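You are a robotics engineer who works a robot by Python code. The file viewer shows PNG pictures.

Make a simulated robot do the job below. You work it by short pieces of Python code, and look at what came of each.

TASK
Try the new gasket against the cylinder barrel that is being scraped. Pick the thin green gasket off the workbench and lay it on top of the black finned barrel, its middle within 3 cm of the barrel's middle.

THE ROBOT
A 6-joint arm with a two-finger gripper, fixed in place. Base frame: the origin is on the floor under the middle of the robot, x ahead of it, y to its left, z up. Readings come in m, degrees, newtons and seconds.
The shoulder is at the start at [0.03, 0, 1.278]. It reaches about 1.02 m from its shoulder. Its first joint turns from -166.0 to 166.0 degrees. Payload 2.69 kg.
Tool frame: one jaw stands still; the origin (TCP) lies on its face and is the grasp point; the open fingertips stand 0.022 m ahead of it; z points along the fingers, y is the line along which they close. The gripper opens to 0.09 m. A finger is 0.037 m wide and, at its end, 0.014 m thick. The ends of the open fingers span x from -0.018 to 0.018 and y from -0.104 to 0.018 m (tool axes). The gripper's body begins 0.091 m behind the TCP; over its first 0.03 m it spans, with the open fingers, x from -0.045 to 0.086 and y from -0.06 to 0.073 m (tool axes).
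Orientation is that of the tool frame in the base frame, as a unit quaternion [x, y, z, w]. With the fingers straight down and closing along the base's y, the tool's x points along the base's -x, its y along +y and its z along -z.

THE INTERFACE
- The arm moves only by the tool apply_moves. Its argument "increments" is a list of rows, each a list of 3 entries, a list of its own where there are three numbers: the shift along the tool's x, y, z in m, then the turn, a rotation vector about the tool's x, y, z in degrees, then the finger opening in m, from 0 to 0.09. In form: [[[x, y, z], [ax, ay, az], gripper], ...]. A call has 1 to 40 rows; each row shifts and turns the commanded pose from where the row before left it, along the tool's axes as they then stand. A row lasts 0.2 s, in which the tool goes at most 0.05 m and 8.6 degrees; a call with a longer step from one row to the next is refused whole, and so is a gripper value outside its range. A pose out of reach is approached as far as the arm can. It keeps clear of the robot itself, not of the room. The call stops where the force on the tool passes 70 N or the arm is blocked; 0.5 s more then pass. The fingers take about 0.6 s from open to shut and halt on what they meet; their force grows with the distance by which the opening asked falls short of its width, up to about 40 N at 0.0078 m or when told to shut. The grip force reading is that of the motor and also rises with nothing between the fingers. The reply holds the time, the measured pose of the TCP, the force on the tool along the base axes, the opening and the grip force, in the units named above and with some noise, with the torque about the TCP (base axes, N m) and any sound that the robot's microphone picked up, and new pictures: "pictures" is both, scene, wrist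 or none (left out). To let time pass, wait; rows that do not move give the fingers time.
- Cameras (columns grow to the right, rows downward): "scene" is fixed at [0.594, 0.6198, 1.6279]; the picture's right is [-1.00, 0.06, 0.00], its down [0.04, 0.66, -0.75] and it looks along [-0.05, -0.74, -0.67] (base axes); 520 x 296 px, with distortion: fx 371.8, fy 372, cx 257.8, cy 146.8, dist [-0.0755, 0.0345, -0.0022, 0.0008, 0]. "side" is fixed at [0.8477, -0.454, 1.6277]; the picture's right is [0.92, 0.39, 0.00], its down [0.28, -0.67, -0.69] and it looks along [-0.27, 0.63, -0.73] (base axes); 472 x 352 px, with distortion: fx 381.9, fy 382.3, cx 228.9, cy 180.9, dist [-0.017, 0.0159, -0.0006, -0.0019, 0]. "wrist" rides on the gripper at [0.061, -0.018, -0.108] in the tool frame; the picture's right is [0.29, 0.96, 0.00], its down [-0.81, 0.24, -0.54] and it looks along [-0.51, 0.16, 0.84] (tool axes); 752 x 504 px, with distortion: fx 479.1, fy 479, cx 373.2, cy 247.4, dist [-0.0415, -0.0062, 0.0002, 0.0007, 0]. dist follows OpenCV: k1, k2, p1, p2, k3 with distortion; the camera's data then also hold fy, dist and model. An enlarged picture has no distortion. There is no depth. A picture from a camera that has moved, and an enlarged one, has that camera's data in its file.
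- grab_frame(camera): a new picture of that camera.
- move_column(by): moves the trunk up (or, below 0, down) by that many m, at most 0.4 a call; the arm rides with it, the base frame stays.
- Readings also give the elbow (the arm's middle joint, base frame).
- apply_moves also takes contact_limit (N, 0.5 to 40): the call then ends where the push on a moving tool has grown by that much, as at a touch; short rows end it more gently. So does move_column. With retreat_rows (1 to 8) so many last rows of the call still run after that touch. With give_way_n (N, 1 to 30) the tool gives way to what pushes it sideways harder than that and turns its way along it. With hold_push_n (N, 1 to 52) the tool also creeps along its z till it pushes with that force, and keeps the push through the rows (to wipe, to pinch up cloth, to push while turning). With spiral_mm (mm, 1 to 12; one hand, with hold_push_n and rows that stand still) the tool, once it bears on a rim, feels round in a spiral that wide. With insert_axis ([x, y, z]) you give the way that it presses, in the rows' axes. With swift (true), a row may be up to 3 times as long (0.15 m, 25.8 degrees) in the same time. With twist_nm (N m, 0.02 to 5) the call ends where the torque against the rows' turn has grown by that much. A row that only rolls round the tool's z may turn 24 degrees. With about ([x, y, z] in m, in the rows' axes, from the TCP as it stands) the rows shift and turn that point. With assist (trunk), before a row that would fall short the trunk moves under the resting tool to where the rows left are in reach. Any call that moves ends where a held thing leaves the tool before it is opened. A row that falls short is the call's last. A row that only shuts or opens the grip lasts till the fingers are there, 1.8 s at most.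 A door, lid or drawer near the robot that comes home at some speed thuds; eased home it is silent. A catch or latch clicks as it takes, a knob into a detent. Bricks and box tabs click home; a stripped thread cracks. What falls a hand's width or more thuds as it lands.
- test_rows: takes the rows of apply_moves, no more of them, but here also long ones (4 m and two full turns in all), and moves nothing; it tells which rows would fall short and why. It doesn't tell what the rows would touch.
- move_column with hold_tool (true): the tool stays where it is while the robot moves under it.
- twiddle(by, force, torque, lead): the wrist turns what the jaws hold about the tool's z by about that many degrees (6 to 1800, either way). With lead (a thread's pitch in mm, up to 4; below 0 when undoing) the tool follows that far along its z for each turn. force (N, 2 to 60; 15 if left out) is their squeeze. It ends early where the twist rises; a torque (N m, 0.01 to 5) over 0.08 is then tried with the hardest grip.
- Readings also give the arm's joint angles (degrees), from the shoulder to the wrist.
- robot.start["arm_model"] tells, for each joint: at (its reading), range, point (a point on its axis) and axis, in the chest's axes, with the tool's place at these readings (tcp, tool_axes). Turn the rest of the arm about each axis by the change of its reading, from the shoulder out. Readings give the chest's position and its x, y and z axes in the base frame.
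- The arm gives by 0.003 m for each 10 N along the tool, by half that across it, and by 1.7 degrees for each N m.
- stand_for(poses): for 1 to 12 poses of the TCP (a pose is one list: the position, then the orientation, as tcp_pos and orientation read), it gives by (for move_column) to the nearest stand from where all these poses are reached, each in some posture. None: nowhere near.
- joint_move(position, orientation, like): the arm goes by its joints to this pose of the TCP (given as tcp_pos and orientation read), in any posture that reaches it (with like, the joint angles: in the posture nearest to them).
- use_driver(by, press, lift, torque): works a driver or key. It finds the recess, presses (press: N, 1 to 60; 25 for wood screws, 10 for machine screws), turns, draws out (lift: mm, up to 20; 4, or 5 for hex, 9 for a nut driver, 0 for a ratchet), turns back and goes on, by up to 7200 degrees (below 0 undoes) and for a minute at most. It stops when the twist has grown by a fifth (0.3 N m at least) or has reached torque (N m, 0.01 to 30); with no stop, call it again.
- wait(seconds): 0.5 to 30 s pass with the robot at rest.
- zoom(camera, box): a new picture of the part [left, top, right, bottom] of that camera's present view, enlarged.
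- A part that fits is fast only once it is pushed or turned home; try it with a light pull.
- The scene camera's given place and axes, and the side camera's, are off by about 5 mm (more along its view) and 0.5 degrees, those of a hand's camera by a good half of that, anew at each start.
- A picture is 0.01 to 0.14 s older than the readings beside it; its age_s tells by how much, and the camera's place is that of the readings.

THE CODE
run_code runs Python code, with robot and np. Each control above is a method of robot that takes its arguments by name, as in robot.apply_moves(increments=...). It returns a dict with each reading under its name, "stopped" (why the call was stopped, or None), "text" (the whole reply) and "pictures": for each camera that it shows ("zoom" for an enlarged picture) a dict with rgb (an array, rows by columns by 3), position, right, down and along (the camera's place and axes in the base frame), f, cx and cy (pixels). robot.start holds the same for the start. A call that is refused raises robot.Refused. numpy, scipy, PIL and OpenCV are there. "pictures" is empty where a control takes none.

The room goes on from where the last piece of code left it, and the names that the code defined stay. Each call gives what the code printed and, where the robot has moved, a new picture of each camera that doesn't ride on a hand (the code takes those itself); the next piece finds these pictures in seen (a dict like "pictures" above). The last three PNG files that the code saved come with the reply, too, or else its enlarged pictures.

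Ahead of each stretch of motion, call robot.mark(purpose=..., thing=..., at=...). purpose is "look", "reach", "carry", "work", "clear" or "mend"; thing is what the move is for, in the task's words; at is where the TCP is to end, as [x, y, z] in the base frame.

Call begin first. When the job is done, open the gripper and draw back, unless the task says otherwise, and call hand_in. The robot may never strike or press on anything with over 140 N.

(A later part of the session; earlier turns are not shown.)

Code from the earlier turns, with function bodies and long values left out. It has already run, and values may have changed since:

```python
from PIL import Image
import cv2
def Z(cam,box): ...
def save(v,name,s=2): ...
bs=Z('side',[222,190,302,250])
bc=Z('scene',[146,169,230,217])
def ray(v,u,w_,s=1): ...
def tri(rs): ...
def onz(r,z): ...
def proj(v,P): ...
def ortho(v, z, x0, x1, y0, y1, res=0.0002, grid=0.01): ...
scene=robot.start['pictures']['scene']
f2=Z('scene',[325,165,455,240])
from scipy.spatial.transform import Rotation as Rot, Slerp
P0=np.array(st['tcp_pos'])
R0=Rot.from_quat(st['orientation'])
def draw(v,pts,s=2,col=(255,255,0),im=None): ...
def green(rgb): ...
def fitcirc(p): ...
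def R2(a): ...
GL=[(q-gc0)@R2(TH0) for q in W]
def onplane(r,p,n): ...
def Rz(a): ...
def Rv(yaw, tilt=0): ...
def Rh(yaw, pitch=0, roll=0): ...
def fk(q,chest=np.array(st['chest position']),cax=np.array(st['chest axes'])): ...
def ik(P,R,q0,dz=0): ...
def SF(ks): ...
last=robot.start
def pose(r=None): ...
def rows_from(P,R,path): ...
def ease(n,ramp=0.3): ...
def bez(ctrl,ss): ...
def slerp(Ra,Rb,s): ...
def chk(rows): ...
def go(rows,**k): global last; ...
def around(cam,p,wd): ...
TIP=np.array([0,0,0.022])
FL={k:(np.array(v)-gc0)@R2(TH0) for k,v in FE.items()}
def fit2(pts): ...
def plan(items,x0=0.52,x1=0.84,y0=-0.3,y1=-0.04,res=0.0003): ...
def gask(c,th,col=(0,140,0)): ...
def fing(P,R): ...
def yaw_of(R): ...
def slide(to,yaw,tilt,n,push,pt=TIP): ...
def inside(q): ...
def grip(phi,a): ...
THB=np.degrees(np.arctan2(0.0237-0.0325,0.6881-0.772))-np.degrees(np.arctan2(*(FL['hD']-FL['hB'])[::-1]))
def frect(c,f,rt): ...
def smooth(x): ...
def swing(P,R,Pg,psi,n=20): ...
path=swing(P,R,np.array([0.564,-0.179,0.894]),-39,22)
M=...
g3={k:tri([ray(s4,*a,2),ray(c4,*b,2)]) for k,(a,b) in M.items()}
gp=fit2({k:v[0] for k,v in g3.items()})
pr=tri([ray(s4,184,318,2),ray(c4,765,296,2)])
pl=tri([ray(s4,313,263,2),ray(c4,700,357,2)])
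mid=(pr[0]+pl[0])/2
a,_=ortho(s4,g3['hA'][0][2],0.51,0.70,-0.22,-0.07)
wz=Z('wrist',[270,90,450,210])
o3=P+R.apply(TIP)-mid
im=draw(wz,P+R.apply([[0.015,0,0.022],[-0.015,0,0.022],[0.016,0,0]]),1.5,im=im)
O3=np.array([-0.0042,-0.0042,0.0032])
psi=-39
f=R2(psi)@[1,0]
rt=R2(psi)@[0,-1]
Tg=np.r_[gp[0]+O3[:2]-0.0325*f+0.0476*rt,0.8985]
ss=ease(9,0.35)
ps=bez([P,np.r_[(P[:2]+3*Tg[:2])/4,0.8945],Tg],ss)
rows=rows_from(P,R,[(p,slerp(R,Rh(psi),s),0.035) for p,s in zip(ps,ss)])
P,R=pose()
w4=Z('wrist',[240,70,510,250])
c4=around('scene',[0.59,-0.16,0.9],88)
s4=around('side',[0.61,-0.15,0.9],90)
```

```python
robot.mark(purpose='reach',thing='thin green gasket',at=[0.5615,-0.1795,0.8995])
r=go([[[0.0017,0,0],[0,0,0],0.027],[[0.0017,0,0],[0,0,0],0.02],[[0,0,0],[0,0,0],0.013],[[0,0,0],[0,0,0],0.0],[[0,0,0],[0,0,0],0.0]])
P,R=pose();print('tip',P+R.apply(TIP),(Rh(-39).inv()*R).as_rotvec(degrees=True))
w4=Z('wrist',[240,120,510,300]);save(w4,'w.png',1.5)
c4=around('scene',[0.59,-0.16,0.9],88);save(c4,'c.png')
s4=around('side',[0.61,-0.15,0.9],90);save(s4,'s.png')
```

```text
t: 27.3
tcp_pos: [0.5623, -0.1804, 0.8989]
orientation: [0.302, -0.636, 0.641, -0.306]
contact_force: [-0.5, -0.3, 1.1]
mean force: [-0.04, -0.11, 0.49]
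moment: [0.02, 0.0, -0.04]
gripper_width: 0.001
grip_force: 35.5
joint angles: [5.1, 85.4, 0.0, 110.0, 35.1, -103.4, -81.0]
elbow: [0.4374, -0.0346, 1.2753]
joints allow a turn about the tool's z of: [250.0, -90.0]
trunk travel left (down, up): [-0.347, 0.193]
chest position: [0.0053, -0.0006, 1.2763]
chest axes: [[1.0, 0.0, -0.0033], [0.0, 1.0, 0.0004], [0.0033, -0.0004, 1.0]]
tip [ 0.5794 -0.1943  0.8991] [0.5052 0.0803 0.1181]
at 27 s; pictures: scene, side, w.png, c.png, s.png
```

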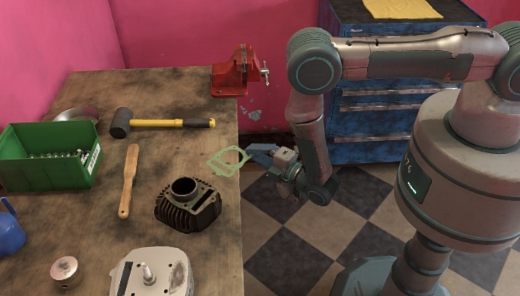

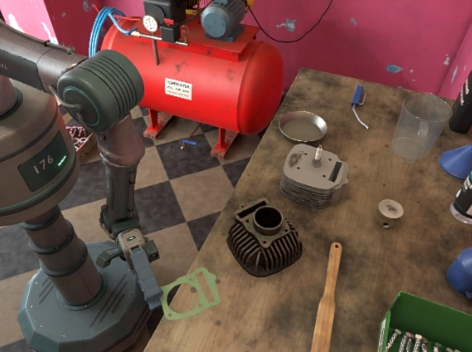

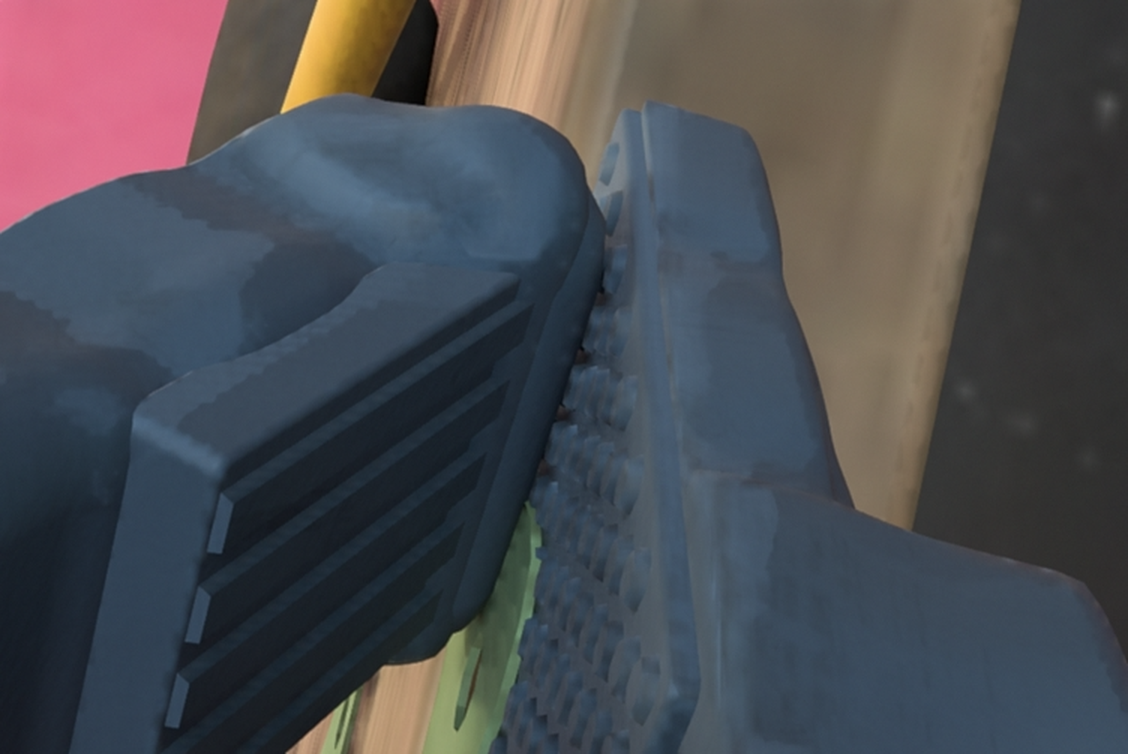

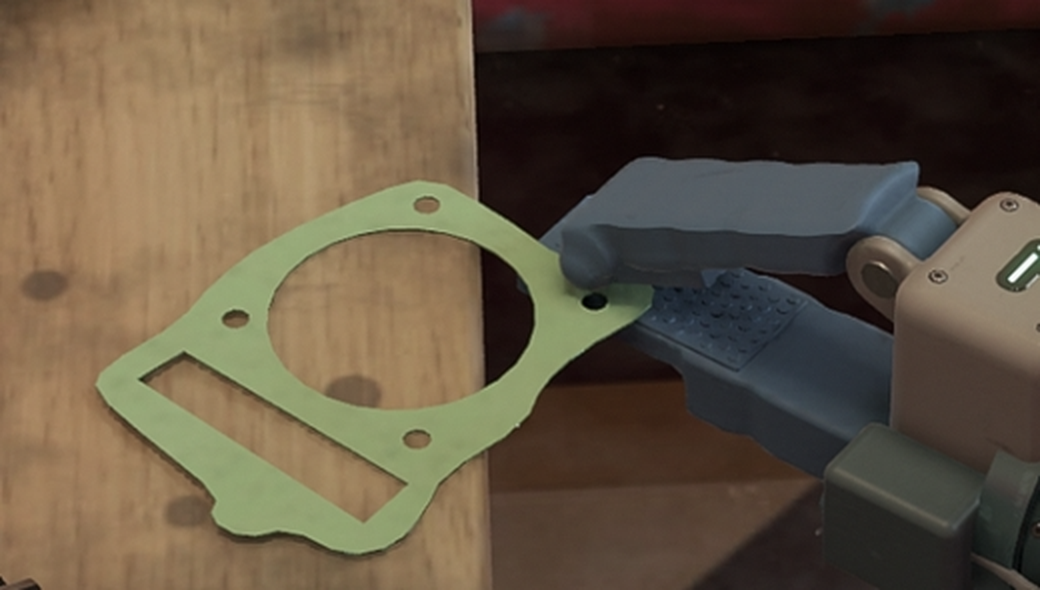

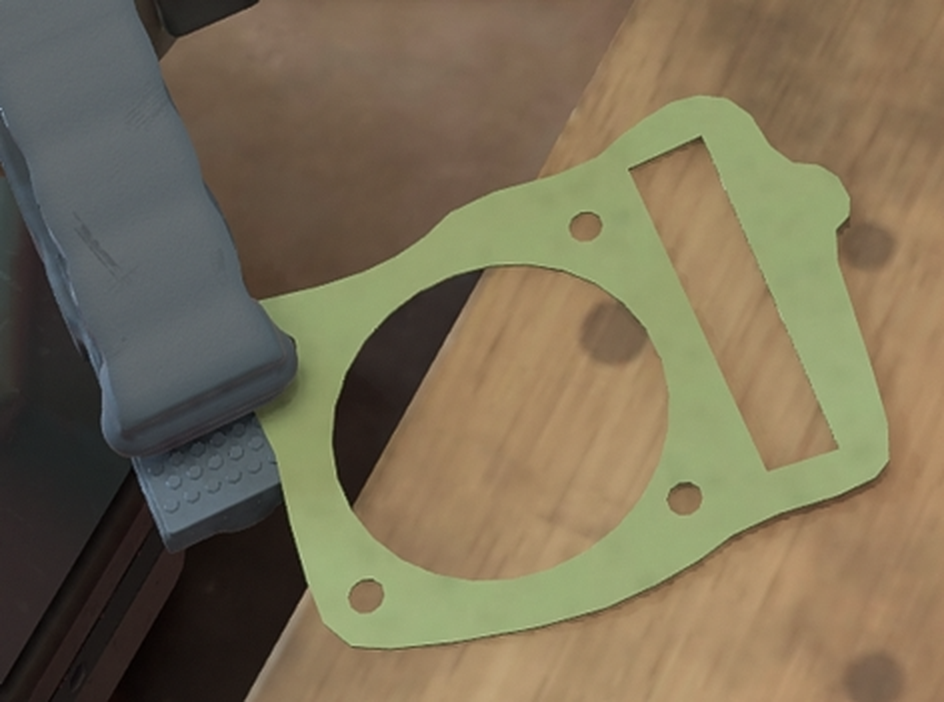

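```python
M={'hB':((366,596),(427,204)),'hC':((684,498),(235,318)),'hD':((585,226),(416,438)),'s1':((628,168),(408,484)),'s2':((701,136),(365,523)),'s3':((839,448),(138,379)),'s4':((767,470),(185,352))}
g3={k:tri([ray(s4,*a,2),ray(c4,*b,2)])[0] for k,(a,b) in M.items()}
def fit3(pts):
    A=np.array([np.r_[FL[k],0] for k in pts]);Bq=np.array(list(pts.values()))
    Rg,e=Rot.align_vectors(Bq-Bq.mean(0),A-A.mean(0));return Bq.mean(0)-Rg.apply(A.mean(0)),Rg,e
cg,Rg,e=fit3(g3);print(cg,Rg.as_euler('ZYX',degrees=True),e)
P,R=pose()
cT=R.inv().apply(cg+O3-P);RgT=R.inv()*Rg;print('bore in tool',cT,RgT.as_matrix())
SP=np.array([0.730,0.0331,0.9914])+O3
# goal: gasket square with the barrel face, the side away from the finger 5 deg low
Rgoal=Rz(THB)*Rot.from_rotvec(np.radians(5)*np.r_[R2(-15)@[0,1],0])
Rpl=Rgoal*RgT.inv();print((Rpl*Rh(0).inv()).as_euler('ZYX',degrees=True))
Ph=SP+[0,0,0.014]-Rpl.apply(cT);print(Ph)
n=26;ss=ease(n,0.3)
ps=bez([P,P+[0,0,0.14],[0.60,-0.17,1.07],Ph+[0,0,0.06],Ph],ss)
path=[];q=np.array(last['joint angles'])
GT=cT+RgT.apply(np.c_[GL[0][::10],np.zeros(len(GL[0][::10]))])
body=np.array([[x,0.085,z] for x in (-0.05,0.09) for z in (-0.09,-0.2,-0.29)]+[[x,0.04,-0.03] for x in(-.02,.02)]+[[x,0.018,0.022] for x in(-.018,.018)])
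for p,s in zip(ps,ss):
    k=np.clip((s-0.1)/0.85,0,1);k=0.5*k+0.5*smooth(k)
    r_=slerp(R,Rpl,k);path.append((p,r_,0.0))
    q,e=ik(p,r_,q);gw_=p+r_.apply(GT);bw=p+r_.apply(body)
    near=np.linalg.norm(gw_[:,:2]-SP[:2],axis=1)<0.10;ov=bw[:,0]>0.595
    print(p,q.round(0),round(e,2),'gasket z over barrel',gw_[near,2].min().round(3) if near.any() else None,'hand over bench',bw[ov,2].min().round(3) if ov.any() else None)
rows=rows_from(P,R,path);chk(rows)
print(robot.test_rows(increments=rows+rows_from(Ph,Rpl,[(Ph-[0,0,0.03],Rpl,0)]))['text'])
```

```text
[ 0.6203 -0.1589  0.898 ] [47.3207 -1.1674  0.0578] 0.0011218403854343618
bore in tool [-0.0473 -0.0019  0.0308] [[-0.9979 -0.0628  0.0183]
 [-0.0178 -0.0097 -0.9998]
 [ 0.0629 -0.998   0.0085]]
[59.0489  1.1059 -5.7892]
[ 0.7505 -0.0218  1.0121]
[ 0.5623 -0.1804  0.9007] [   5.   85.    0.  110.   35. -103.  -81.] 0.0 gasket z over barrel None hand over bench None
[ 0.5623 -0.1804  0.9061] [   5.   85.    0.  110.   35. -103.  -81.] 0.0 gasket z over barrel None hand over bench None
[ 0.5625 -0.1803  0.9148] [   5.   83.    0.  112.   35. -103.  -81.] 0.0 gasket z over barrel None hand over bench None
[ 0.563  -0.1802  0.9264] [   5.   82.   -0.  113.   35. -103.  -81.] 0.0 gasket z over barrel None hand over bench None
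[ 0.564  -0.1797  0.9406] [   5.   80.   -0.  115.   34. -103.  -82.] 0.0 gasket z over barrel None hand over bench None
[ 0.5659 -0.1788  0.9565] [   7.   78.   -0.  118.   29. -104.  -83.] 0.0 gasket z over barrel None hand over bench None
[ 0.5692 -0.1769  0.9735] [   9.   75.    0.  120.   22. -105.  -84.] 0.0 gasket z over barrel None hand over bench 0.956
[ 0.5744 -0.1737  0.9904] [  12.   73.    0.  122.   14. -106.  -87.] 0.0 gasket z over barrel None hand over bench 0.973
[ 0.5817 -0.1688  1.0061] [  15.   71.   -0.  124.    6. -106.  -90.] 0.0 gasket z over barrel None hand over bench 0.988
[ 0.5912 -0.1621  1.0198] [  18.   69.   -0.  124.   -4. -104.  -92.] 0.0 gasket z over barrel None hand over bench 1.002
[ 0.6025 -0.1535  1.031 ] [  20.   67.    0.  124.  -13. -102.  -94.] 0.0 gasket z over barrel 1.031 hand over bench 1.013
[ 0.6149 -0.1437  1.0396] [ 22.  65.  -0. 122. -22. -98. -95.] 0.0 gasket z over barrel 1.038 hand over bench 1.021
[ 0.628  -0.133   1.0458] [ 24.  64.   0. 120. -30. -95. -95.] 0.0 gasket z over barrel 1.043 hand over bench 1.004
[ 0.6413 -0.1218  1.0502] [ 25.  64.   0. 116. -39. -91. -94.] 0.0 gasket z over barrel 1.046 hand over bench 1.009
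[ 0.6548 -0.1102  1.0529] [ 26.  64.  -0. 112. -46. -88. -91.] 0.0 gasket z over barrel 1.048 hand over bench 0.973
[ 0.6683 -0.0983  1.0543] [ 26.  64.   0. 108. -54. -86. -88.] 0.0 gasket z over barrel 1.048 hand over bench 0.975
[ 0.6818 -0.0863  1.0544] [ 26.  65.  -0. 102. -60. -84. -84.] 0.0 gasket z over barrel 1.047 hand over bench 0.977
[ 0.6951 -0.0742  1.0532] [ 25.  67.   0.  96. -66. -83. -80.] 0.0 gasket z over barrel 1.045 hand over bench 0.964
[ 0.7081 -0.0621  1.0507] [ 24.  69.   0.  90. -72. -83. -76.] 0.0 gasket z over barrel 1.042 hand over bench 0.962
[ 0.7205 -0.0505  1.0468] [ 24.  71.  -0.  84. -76. -83. -72.] 0.0 gasket z over barrel 1.038 hand over bench 0.958
[ 0.7316 -0.0401  1.0414] [ 23.  73.  -0.  79. -79. -83. -68.] 0.0 gasket z over barrel 1.032 hand over bench 0.953
[ 0.7405 -0.0315  1.0346] [ 22.  75.  -0.  74. -81. -84. -66.] 0.0 gasket z over barrel 1.025 hand over bench 0.947
[ 0.7467 -0.0256  1.0267] [ 21.  77.   0.  71. -82. -84. -64.] 0.0 gasket z over barrel 1.017 hand over bench 0.939
[ 0.7497 -0.0226  1.0191] [ 21.  79.   0.  69. -82. -84. -64.] 0.0 gasket z over barrel 1.009 hand over bench 0.931
[ 0.7505 -0.0219  1.0139] [ 21.  79.   0.  68. -82. -84. -64.] 0.0 gasket z over barrel 1.004 hand over bench 0.926
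[ 0.7505 -0.0218  1.0121] [ 21.  80.   0.  68. -82. -84. -64.] 0.0 gasket z over barrel 1.002 hand over bench 0.924
26 rows; max step 0.018017693866009987 7.099520654207241
every row is in reach
at 27 s; pictures: scene, side
```

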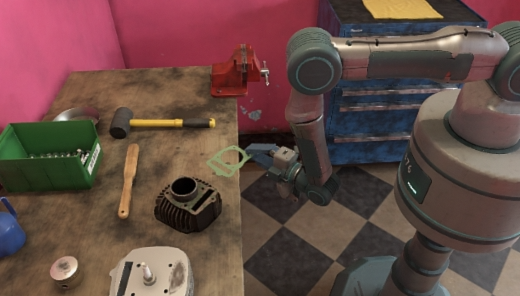

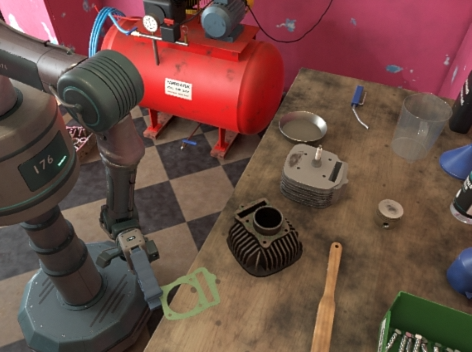

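```python
hc=around('scene',P+R.apply([0,0.03,-0.15]),130);hs_=around('side',P+R.apply([0,0.03,-0.15]),110)
tp=np.array([[0,y,z] for y in (0.07,0.10) for z in (-0.1,-0.14,-0.18,-0.22)])
save(draw(hc,P+R.apply(tp)-O3),'c.png',1)
sc0=np.array(Image.fromarray(scene['rgb']).resize((520*6,296*6),Image.LANCZOS))
sc0=draw(scene,P0+R0.apply(tp)-O3,6,im=sc0)
save(sc0[100*6:240*6,330*6:480*6],'a.png',1)
save(hs_,'s.png')
# silhouette tip of the housing seen side-on at t=18 s
P18=np.array([0.6192,-0.2092,0.9232]);R18=Rot.from_quat([-0.629,0.778,0.003,-0.004])
for x in (-0.03,0,0.03,0.06):
    print(R18.inv().apply(onplane(ray(scene,266,96),P18-O3+R18.apply([x,0,0]),R18.apply([1,0,0]))+O3-P18))
import os;print(sorted(os.listdir('.')))
```

```text
[-0.03    0.1078 -0.185 ]
[ 0.      0.1039 -0.1646]
[ 0.03    0.1    -0.1442]
[ 0.06    0.096  -0.1238]
['.link', '.mark', '.new', '.shown', 'a.png', 'b.png', 'bc.png', 'bs.png', 'c.png', 'f1.png', 'f2.png', 'f3.png', 'gc.png', 'gs.png', 'now.json', 'p.png', 'pics', 'printed.txt', 's.png', 'w.png', 'wz.png']
at 27 s; pictures: c.png, a.png, s.png
```

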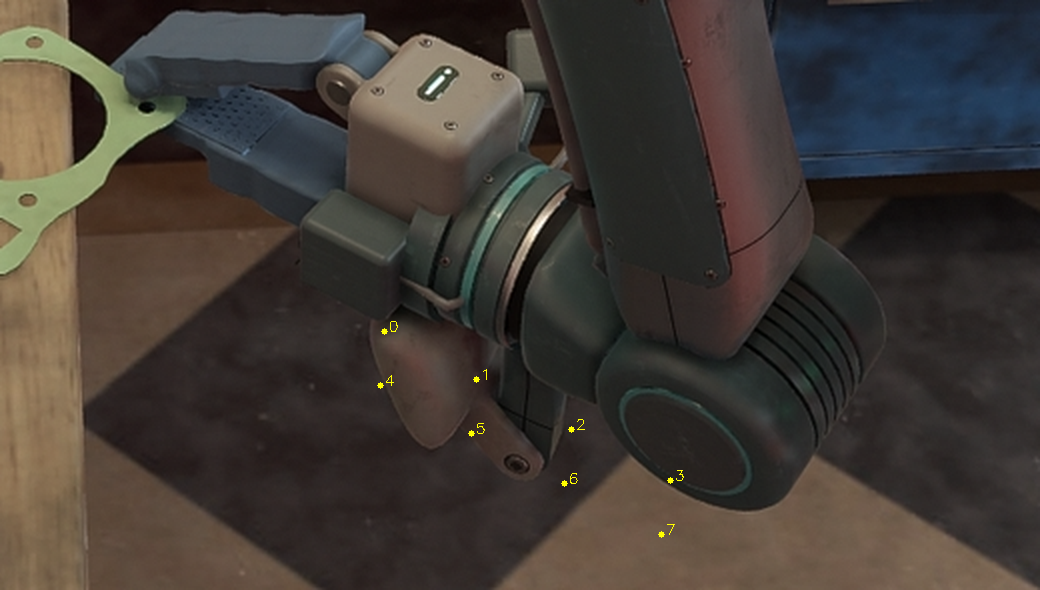

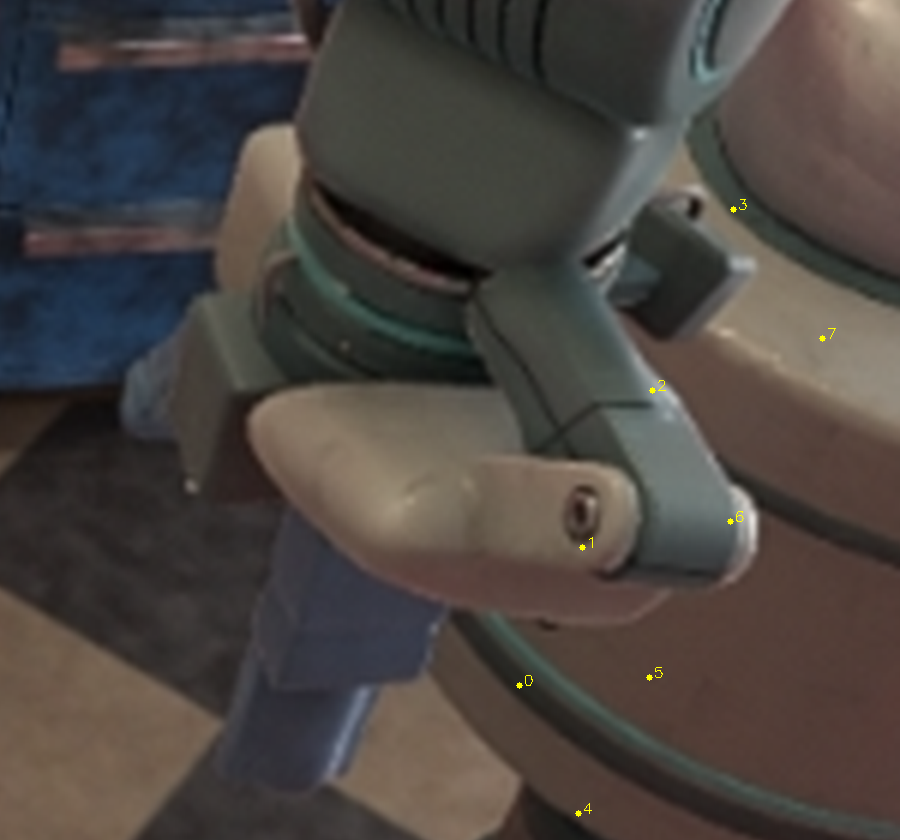

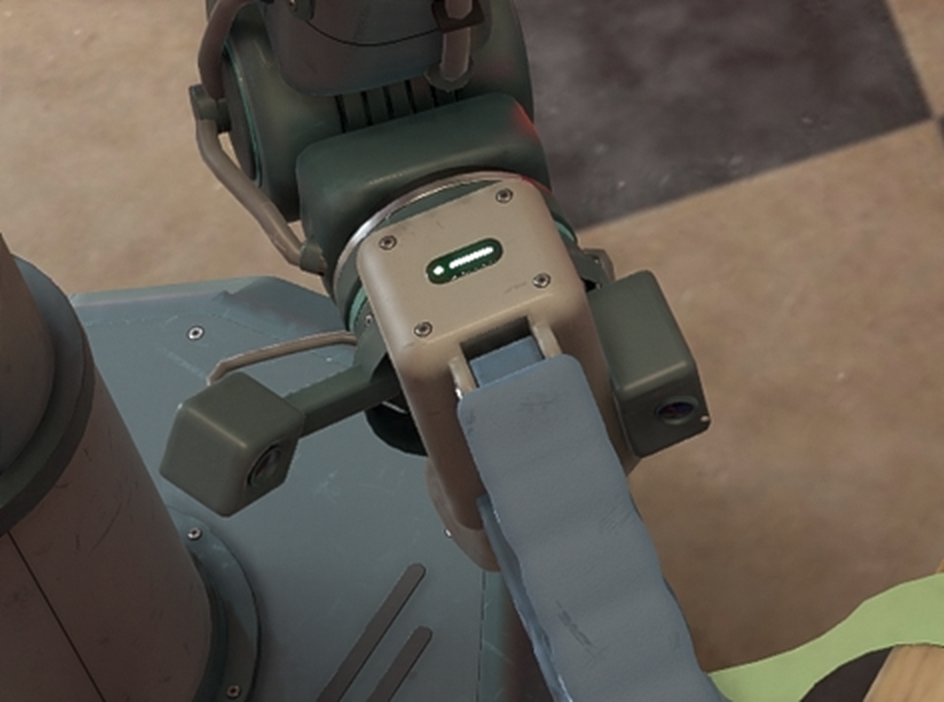

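```python
def toolray(r,P,R):
    o,d=r;return R.inv().apply(o+O3-P),R.inv().apply(d)
print('bolt',tri([toolray(ray(f2,799,163,2),P0,R0),toolray(ray(hc,516,464,2),P,R)]))
print('corner',tri([toolray(ray(f2,560,200,2),P0,R0),toolray(ray(hc,432,440,2),P,R)]))
print('corner2',tri([toolray(ray(f2,375,40,2),P0,R0),toolray(ray(hc,378,322,2),P,R)]))
# underside of the fixed finger, from the side-on picture (left flank)
for nm,uv,x in [('tip',(700,386),-0.0155),('step a',(852,457),-0.018),('step b',(864,502),-0.019),('mid',(912,522),-0.019),('root',(1005,565),-0.021)]:
    pass
for nm,uv,x in [('step a',(680,366),-0.018),('step b',(692,414),-0.018),('mid',(745,432),-0.019),('root',(825,478),-0.021)]:
    print(nm,onplane(toolray(ray(c4,*uv,2),P,R),np.array([x,0,0]),np.array([1.,0,0])))
c5=around('scene',P+R.apply([0,0.01,-0.02]),60);save(c5,'c.png')
s5=around('side',P+R.apply([0,0.01,0.02]),40);save(draw(s5,P-O3+R.apply([[x,y,0.022] for x in (0.0155,0) for y in (0,0.009,0.018)])),'s.png',1)
```

```text
bolt (array([-0.0144,  0.0852, -0.1665]), [np.float64(0.0003985123162264623), np.float64(0.00039851231622638206)])
corner (array([-0.0346,  0.0692, -0.1426]), [np.float64(0.0003427093006260895), np.float64(0.0003427093006260956)])
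corner2 (array([-0.0406,  0.016 , -0.1209]), [np.float64(0.00024889671781459403), np.float64(0.0002488967178145339)])
step a [-0.018   0.0028 -0.031 ]
step b [-0.018   0.0169 -0.0347]
mid [-0.019   0.0127 -0.0511]
root [-0.021   0.012  -0.0759]
at 27 s; pictures: c.png, s.png
```

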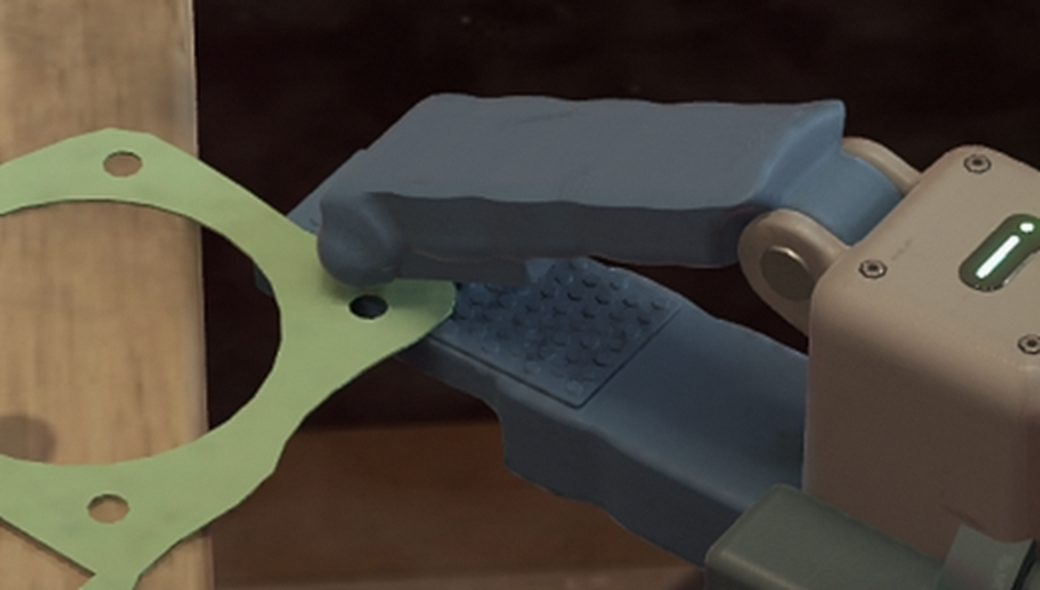

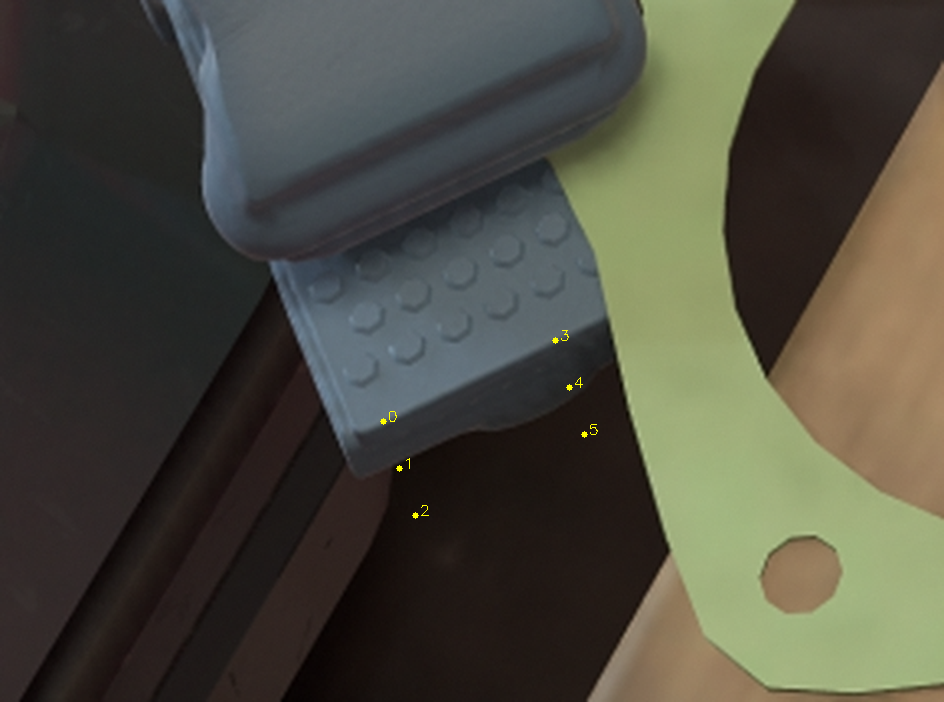

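```python
P,R=pose()
Rpl=Rh(59.0,9.0,-1.5)
Rgoal=Rpl*RgT;print(Rgoal.as_euler('ZYX',degrees=True))
Ph=SP+[0,0,0.017]-Rpl.apply(cT);print(Ph)
n=26;ss=ease(n,0.3)
ps=bez([P,P+[0,0,0.14],[0.60,-0.17,1.07],Ph+[0,0,0.055],Ph],ss)
path=[];q=np.array(last['joint angles'])
body=np.array([[0,0.102,-0.167],[-.04,0.085,-0.14],[.04,0.085,-0.14],[0,0.075,-0.11],[0,0.06,-0.24]])
lo=[]
for p,s in zip(ps,ss):
    k=np.clip((s-0.1)/0.85,0,1);k=0.5*k+0.5*smooth(k)
    r_=slerp(R,Rpl,k);path.append((p,r_,0.0))
    gw_=p+r_.apply(GT);bw=p+r_.apply(body)
    near=np.linalg.norm(gw_[:,:2]-SP[:2],axis=1)<0.10;ov=bw[:,0]>0.57
    lo.append([gw_[near,2].min() if near.any() else 9,bw[ov,2].min() if ov.any() else 9])
lo=np.min(lo,0);print(lo)
rows=rows_from(P,R,path);chk(rows)
t=robot.test_rows(increments=rows+rows_from(Ph,Rpl,[(Ph-[0,0,0.03],Rpl,0)]))['text'];print(t)
assert lo[0]>1.0 and lo[1]>0.93 and 'every row' in t
robot.mark(purpose='carry',thing='thin green gasket',at=[float(Ph[0]),float(Ph[1]),0.991])
r=go(rows)
P,R=pose();print('bore',P+R.apply(cT)-SP,(Rpl.inv()*R).as_rotvec(degrees=True))
w6=robot.grab_frame(camera='wrist')['pictures']['wrist'];save(w6,'w.png',1.5)
c6=Z('scene',[140,160,236,214]);save(c6,'c.png')
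s6=Z('side',[222,185,306,248]);save(s6,'s.png')
```

```text
[145.5112   1.0377   9.4436]
[ 0.7507 -0.0217  1.0158]
[1.0036 0.9412]
26 rows; max step 0.017923727598391132 7.1175282235413055
every row is in reach
t: 33.6
tcp_pos: [0.7507, -0.0188, 1.0171]
orientation: [0.737, -0.192, 0.18, -0.623]
contact_force: [0.2, 0.5, -0.3]
moment: [0.02, 0.01, 0.0]
gripper_width: 0.001
grip_force: 35.4
joint angles: [20.4, 73.9, 0.0, 73.7, -86.2, -76.8, -59.0]
elbow: [0.4059, -0.1415, 1.3541]
joints allow a turn about the tool's z of: [230.0, -110.0]
trunk travel left (down, up): [-0.347, 0.193]
chest position: [0.0063, -0.0005, 1.2778]
chest axes: [[1.0, 0.0, -0.004], [0.0, 1.0, 0.0011], [0.004, -0.0011, 1.0]]
bore [-0.0002  0.0028  0.0182] [-0.1655 -0.2837 -0.0581]
at 34 s; pictures: scene, side, w.png, c.png, s.png
```

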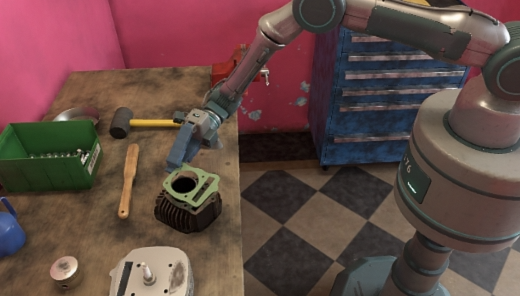

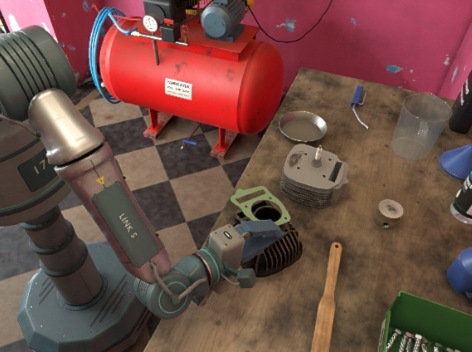

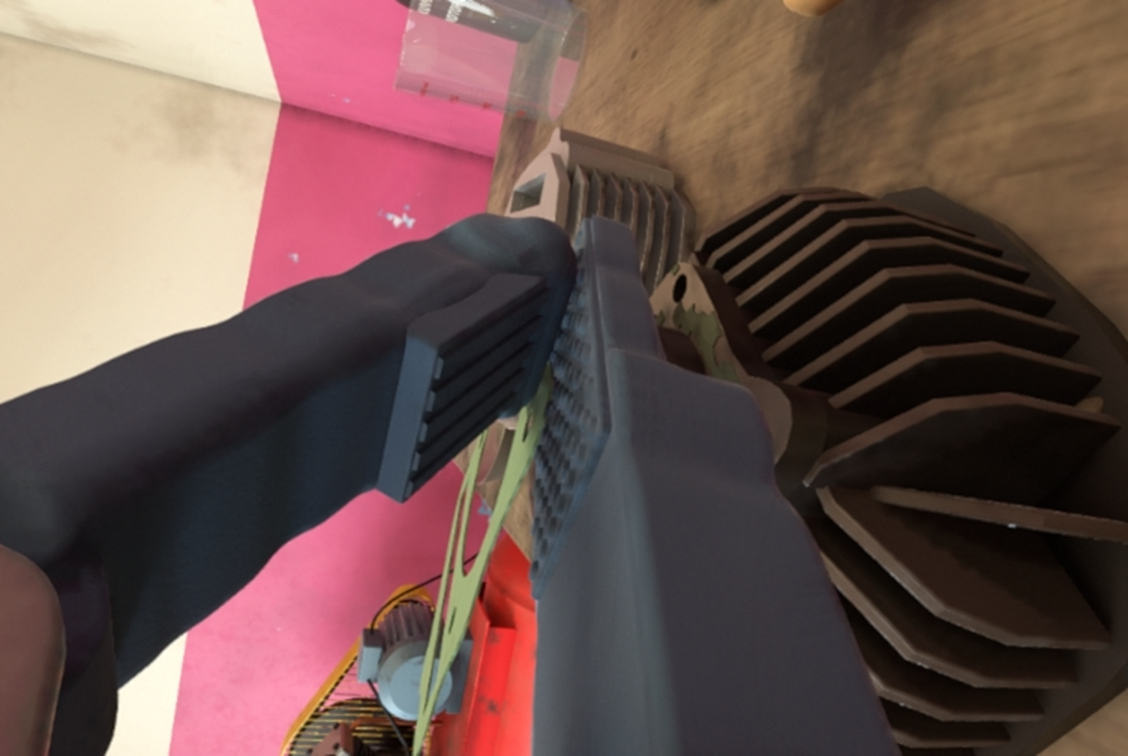

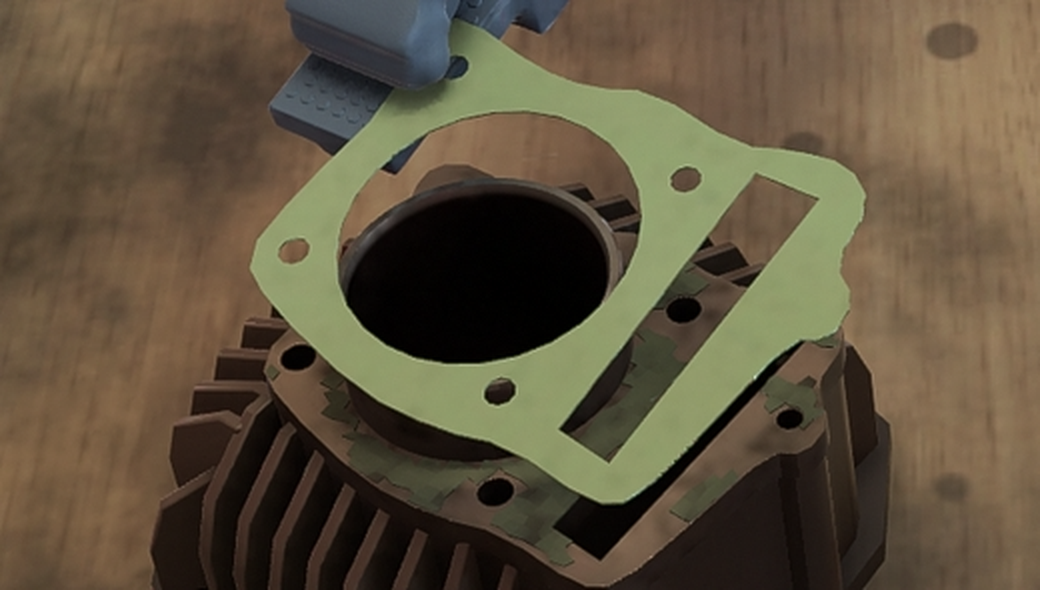

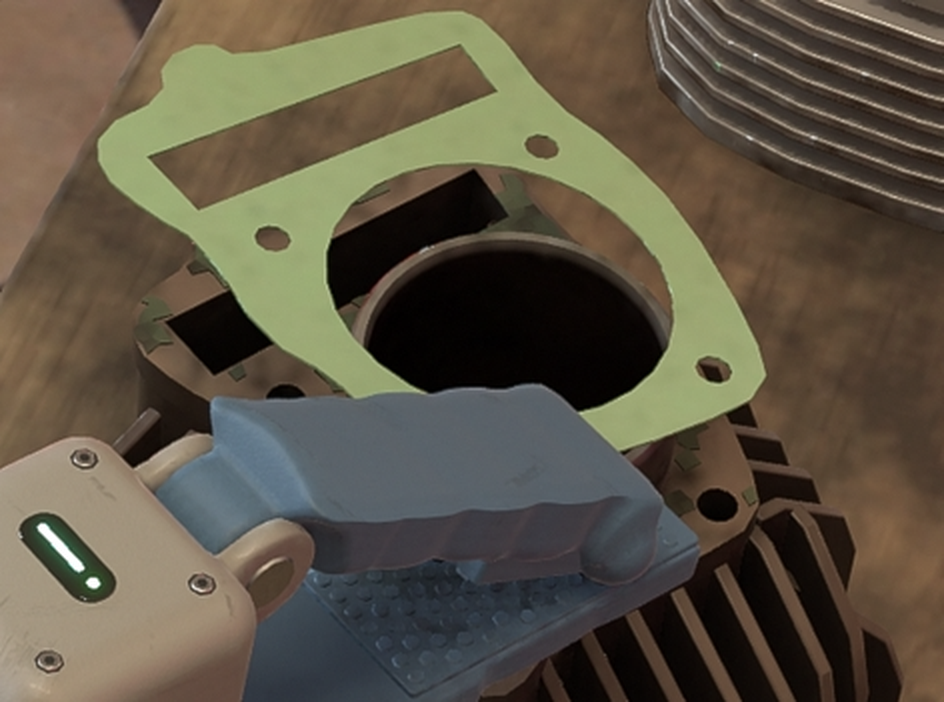

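```python
from scipy.ndimage import map_coordinates
M={'hB':((713,369),(293,250)),'hC':((541,146),(499,391)),'hD':((273,238),(685,178)),'s1':((198,210),(755,172)),'s2':((147,156),(818,198)),'s3':((463,43),(609,463)),'s4':((498,91),(559,429))}
g3={k:tri([ray(s6,*a,2),ray(c6,*b,2)])[0] for k,(a,b) in M.items()}
cg,Rg,e=fit3(g3);print(cg,Rg.as_euler('ZYX',degrees=True),e)
def edgepts(v,c,Rg,r0,img,sign,span=0.0025,thr=0):
    out=[];rr=np.linspace(r0-span,r0+span,101)
    for a in np.radians(np.arange(0,360,4)):
        uv=proj(v,c+Rg.apply(np.c_[rr*np.cos(a),rr*np.sin(a),0*rr]))
        p=map_coordinates(img,[uv[:,1],uv[:,0]],order=3,mode='nearest');d=sign*(p[10:]-p[:-10]);i=d.argmax()
        if d[i]>thr and 0<i<len(d)-1:out.append(uv[i+5])
    return np.array(out)
def circ_on_plane(v,uv,c,Rg):
    n=Rg.apply([0,0,1]);q=np.array([Rg.inv().apply(onplane(ray(v,*u),c,n)-c)[:2] for u in uv])
    for _ in range(4):
        cc,r_=fitcirc(q);d=abs(np.linalg.norm(q-cc,axis=1)-r_);q=q[d<max(2*d.std()+d.mean(),0.0002)]
    return c+Rg.apply(np.r_[cc,0]),r_,len(q),d.mean()
def bore3(vs,c,Rg):
    rs=[]
    for v in vs:
        im=v['rgb'].astype(float);im=2*im[...,1]-im[...,0]-0.5*im[...,2]
        cc,r_,n_,e_=circ_on_plane(v,edgepts(v,c,Rg,0.033,im,1,thr=15),c,Rg);print('  bore',cc,round(2*r_,4),n_,round(e_,5))
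        d=cc-v['position'];rs.append((v['position'],d/np.linalg.norm(d)))
    return tri(rs)
cb,e=bore3([s6,c6],cg,Rg);print('bore',cb,e)
# spigot: middle of the bright top ring
rs=[];S0=np.array([0.730,0.0331,0.9924])
for v in (bs,bc):
    im=v['rgb'].astype(float).sum(-1);rr=np.linspace(0.0275,0.0315,81);out=[]
    for a in np.radians(np.arange(0,360,4)):
        uv=proj(v,S0+np.c_[rr*np.cos(a),rr*np.sin(a),0*rr]);p=map_coordinates(im,[uv[:,1],uv[:,0]],order=3)
        p=np.convolve(p,np.ones(21)/21,'valid');i=p.argmax()
        if 0<i<len(p)-1:out.append(uv[i+10])
    cc,r_,n_,e_=circ_on_plane(v,out,S0,Rot.identity());print('  spigot',cc,2*r_,n_,e_)
    d=cc-v['position'];rs.append((v['position'],d/np.linalg.norm(d)))
S,e=tri(rs);print('spigot',S,e);print('offset',cb-S)
b3={'hB':tri([ray(bs,753,471,2),ray(bc,267,293,2)])[0],'hD':tri([ray(bs,300,361,2),ray(bc,704,239,2)])[0],'hA':onz(ray(bs,503,610,2),0.9697),'hC':onz(ray(bc,490,446,2),0.9704)}
print('barrel',fit2(b3))
```

```text
[0.725  0.0353 1.0094] [145.7843   0.4441   8.7024] 0.0010457220061428824
  bore [0.7247 0.0353 1.0095] 0.0654 71 9e-05
  bore [0.7247 0.0355 1.0095] 0.0649 79 9e-05
bore [0.7247 0.0354 1.0094] [np.float64(3.0508990280930887e-06), np.float64(3.050899027921863e-06)]
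  spigot [0.7302 0.0336 0.9924] 0.06007310820624975 77 9.794240280938465e-05
  spigot [0.7299 0.0329 0.9924] 0.05907675508145632 68 5.6589587716703954e-05
spigot [0.73   0.0332 0.9928] [np.float64(0.0001891297487255765), np.float64(0.00018912974872563773)]
offset [-0.0053  0.0021  0.0166]
barrel (array([0.73  , 0.0332]), np.float64(145.58605472984667), np.float64(0.9958621847775152))
at 34 s; pictures: none, as the robot has not moved
```

```python
def rel(d,n,g=0.0,**k):
    P,R=pose();d=np.array(d,float)
    rows=rows_from(P,R,[(P+d*s,R,g) for s in ease(n,0.3)])
    return go(rows,**k)
def look(exp):
    global c6,s6,cb
    c6=Z('scene',[142,165,230,215]);s6=Z('side',[222,188,302,248])
    cb,e=bore3([s6,c6],exp,Rg);cb,e=bore3([s6,c6],cb,Rg);print('offset',cb-S,e)
    save(c6,'c.png');save(s6,'s.png')
d=np.array([0.0053,-0.0021,-0.0095])
r=rel(d,4)
look(cb+d)
```

```text
t: 34.7
tcp_pos: [0.7548, -0.0228, 1.0079]
orientation: [0.737, -0.191, 0.18, -0.623]
contact_force: [0.5, -0.1, -0.3]
moment: [-0.03, 0.02, -0.01]
gripper_width: 0.001
grip_force: 35.1
joint angles: [20.5, 75.7, 0.0, 71.1, -86.5, -76.8, -58.2]
elbow: [0.4081, -0.142, 1.3407]
joints allow a turn about the tool's z of: [230.0, -110.0]
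trunk travel left (down, up): [-0.347, 0.193]
chest position: [0.0065, -0.0006, 1.2778]
chest axes: [[1.0, 0.0, -0.0041], [0.0, 1.0, 0.0011], [0.0041, -0.0011, 1.0]]
  bore [0.7303 0.0327 0.9999] 0.0653 70 0.00012
  bore [0.7302 0.0325 0.9999] 0.0649 72 8e-05
  bore [0.7303 0.0327 1.    ] 0.0653 69 0.00011
  bore [0.7301 0.0326 1.    ] 0.0648 75 0.0001
offset [ 0.0001 -0.0006  0.0073] [np.float64(7.90787925359378e-05), np.float64(7.907879253608818e-05)]
at 35 s; pictures: scene, side, c.png, s.png
```

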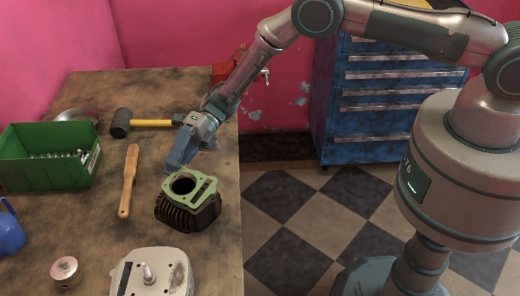

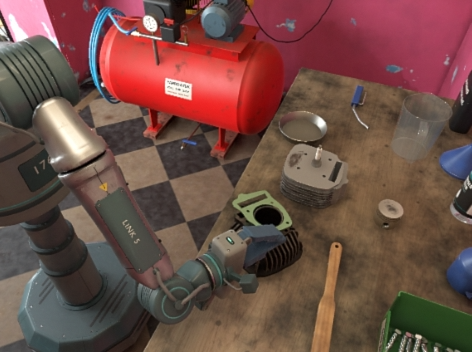

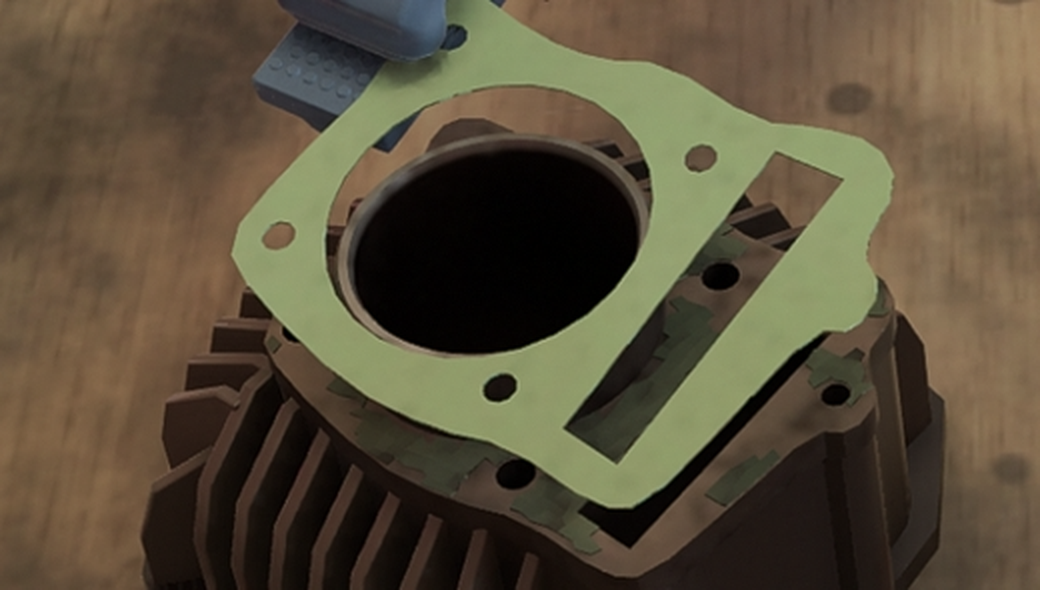

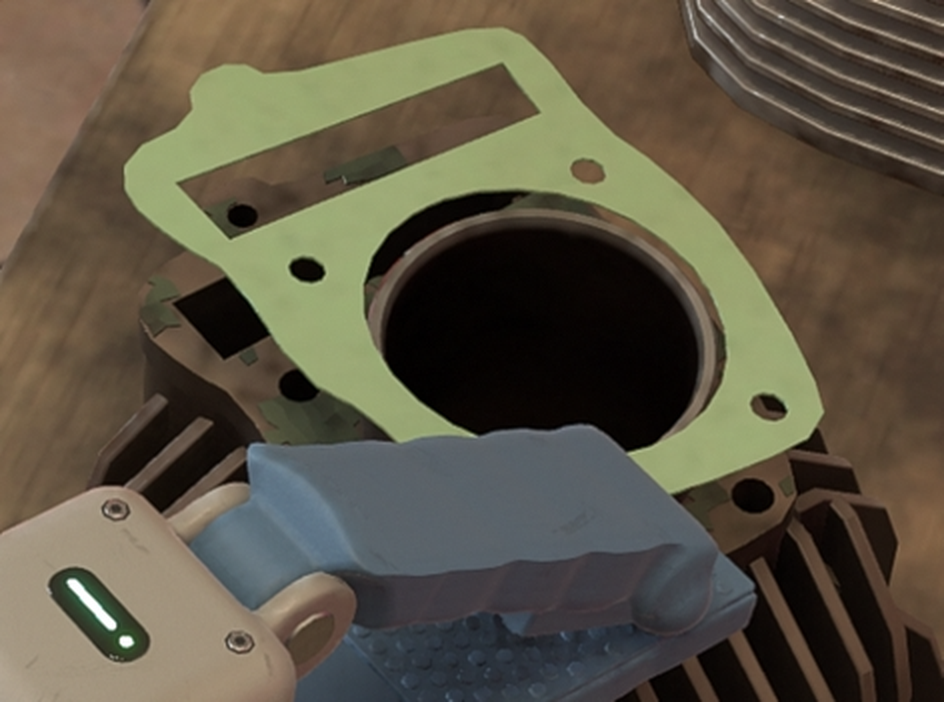

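```python
P,R=pose();Pb=P.copy()
n=15
path=[(P+np.array([0,0.0005*min(1,(i+1)/3),-0.0165*(i+1)/n]),R,0.0) for i in range(n)]
robot.mark(purpose='carry',thing='thin green gasket',at=[float(x) for x in path[-1][0]])
r=go(rows_from(P,R,path),contact_limit=2.0)
P,R=pose()
look(cb+[0,0,(P-Pb)[2]])
w6=robot.grab_frame(camera='wrist')['pictures']['wrist'];save(w6,'w.png',1.5)
```

```text
t: 38.0
tcp_pos: [0.7563, -0.0236, 0.9903]
orientation: [0.737, -0.192, 0.179, -0.623]
contact_force: [-1.0, 1.7, -0.8]
moment: [0.03, -0.01, 0.0]
gripper_width: 0.001
grip_force: 34.9
joint angles: [20.5, 78.0, 0.0, 69.1, -86.4, -76.8, -58.5]
elbow: [0.4095, -0.1431, 1.3231]
joints allow a turn about the tool's z of: [230.0, -110.0]
trunk travel left (down, up): [-0.347, 0.193]
chest position: [0.0063, -0.0005, 1.2778]
chest axes: [[1.0, 0.0, -0.004], [0.0, 1.0, 0.0011], [0.004, -0.0011, 1.0]]
  bore [0.7305 0.0334 0.9823] 0.0664 45 0.00024
  bore [0.7307 0.032  0.9825] 0.065 56 0.0001
  bore [0.7308 0.0324 0.9833] 0.066 45 0.00014
  bore [0.7307 0.0318 0.9834] 0.0661 65 0.0004
offset [ 0.0007 -0.0012 -0.0091] [np.float64(0.00010103507791809298), np.float64(0.00010103507791796337)]
at 38 s; pictures: scene, side, c.png, s.png, w.png
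```

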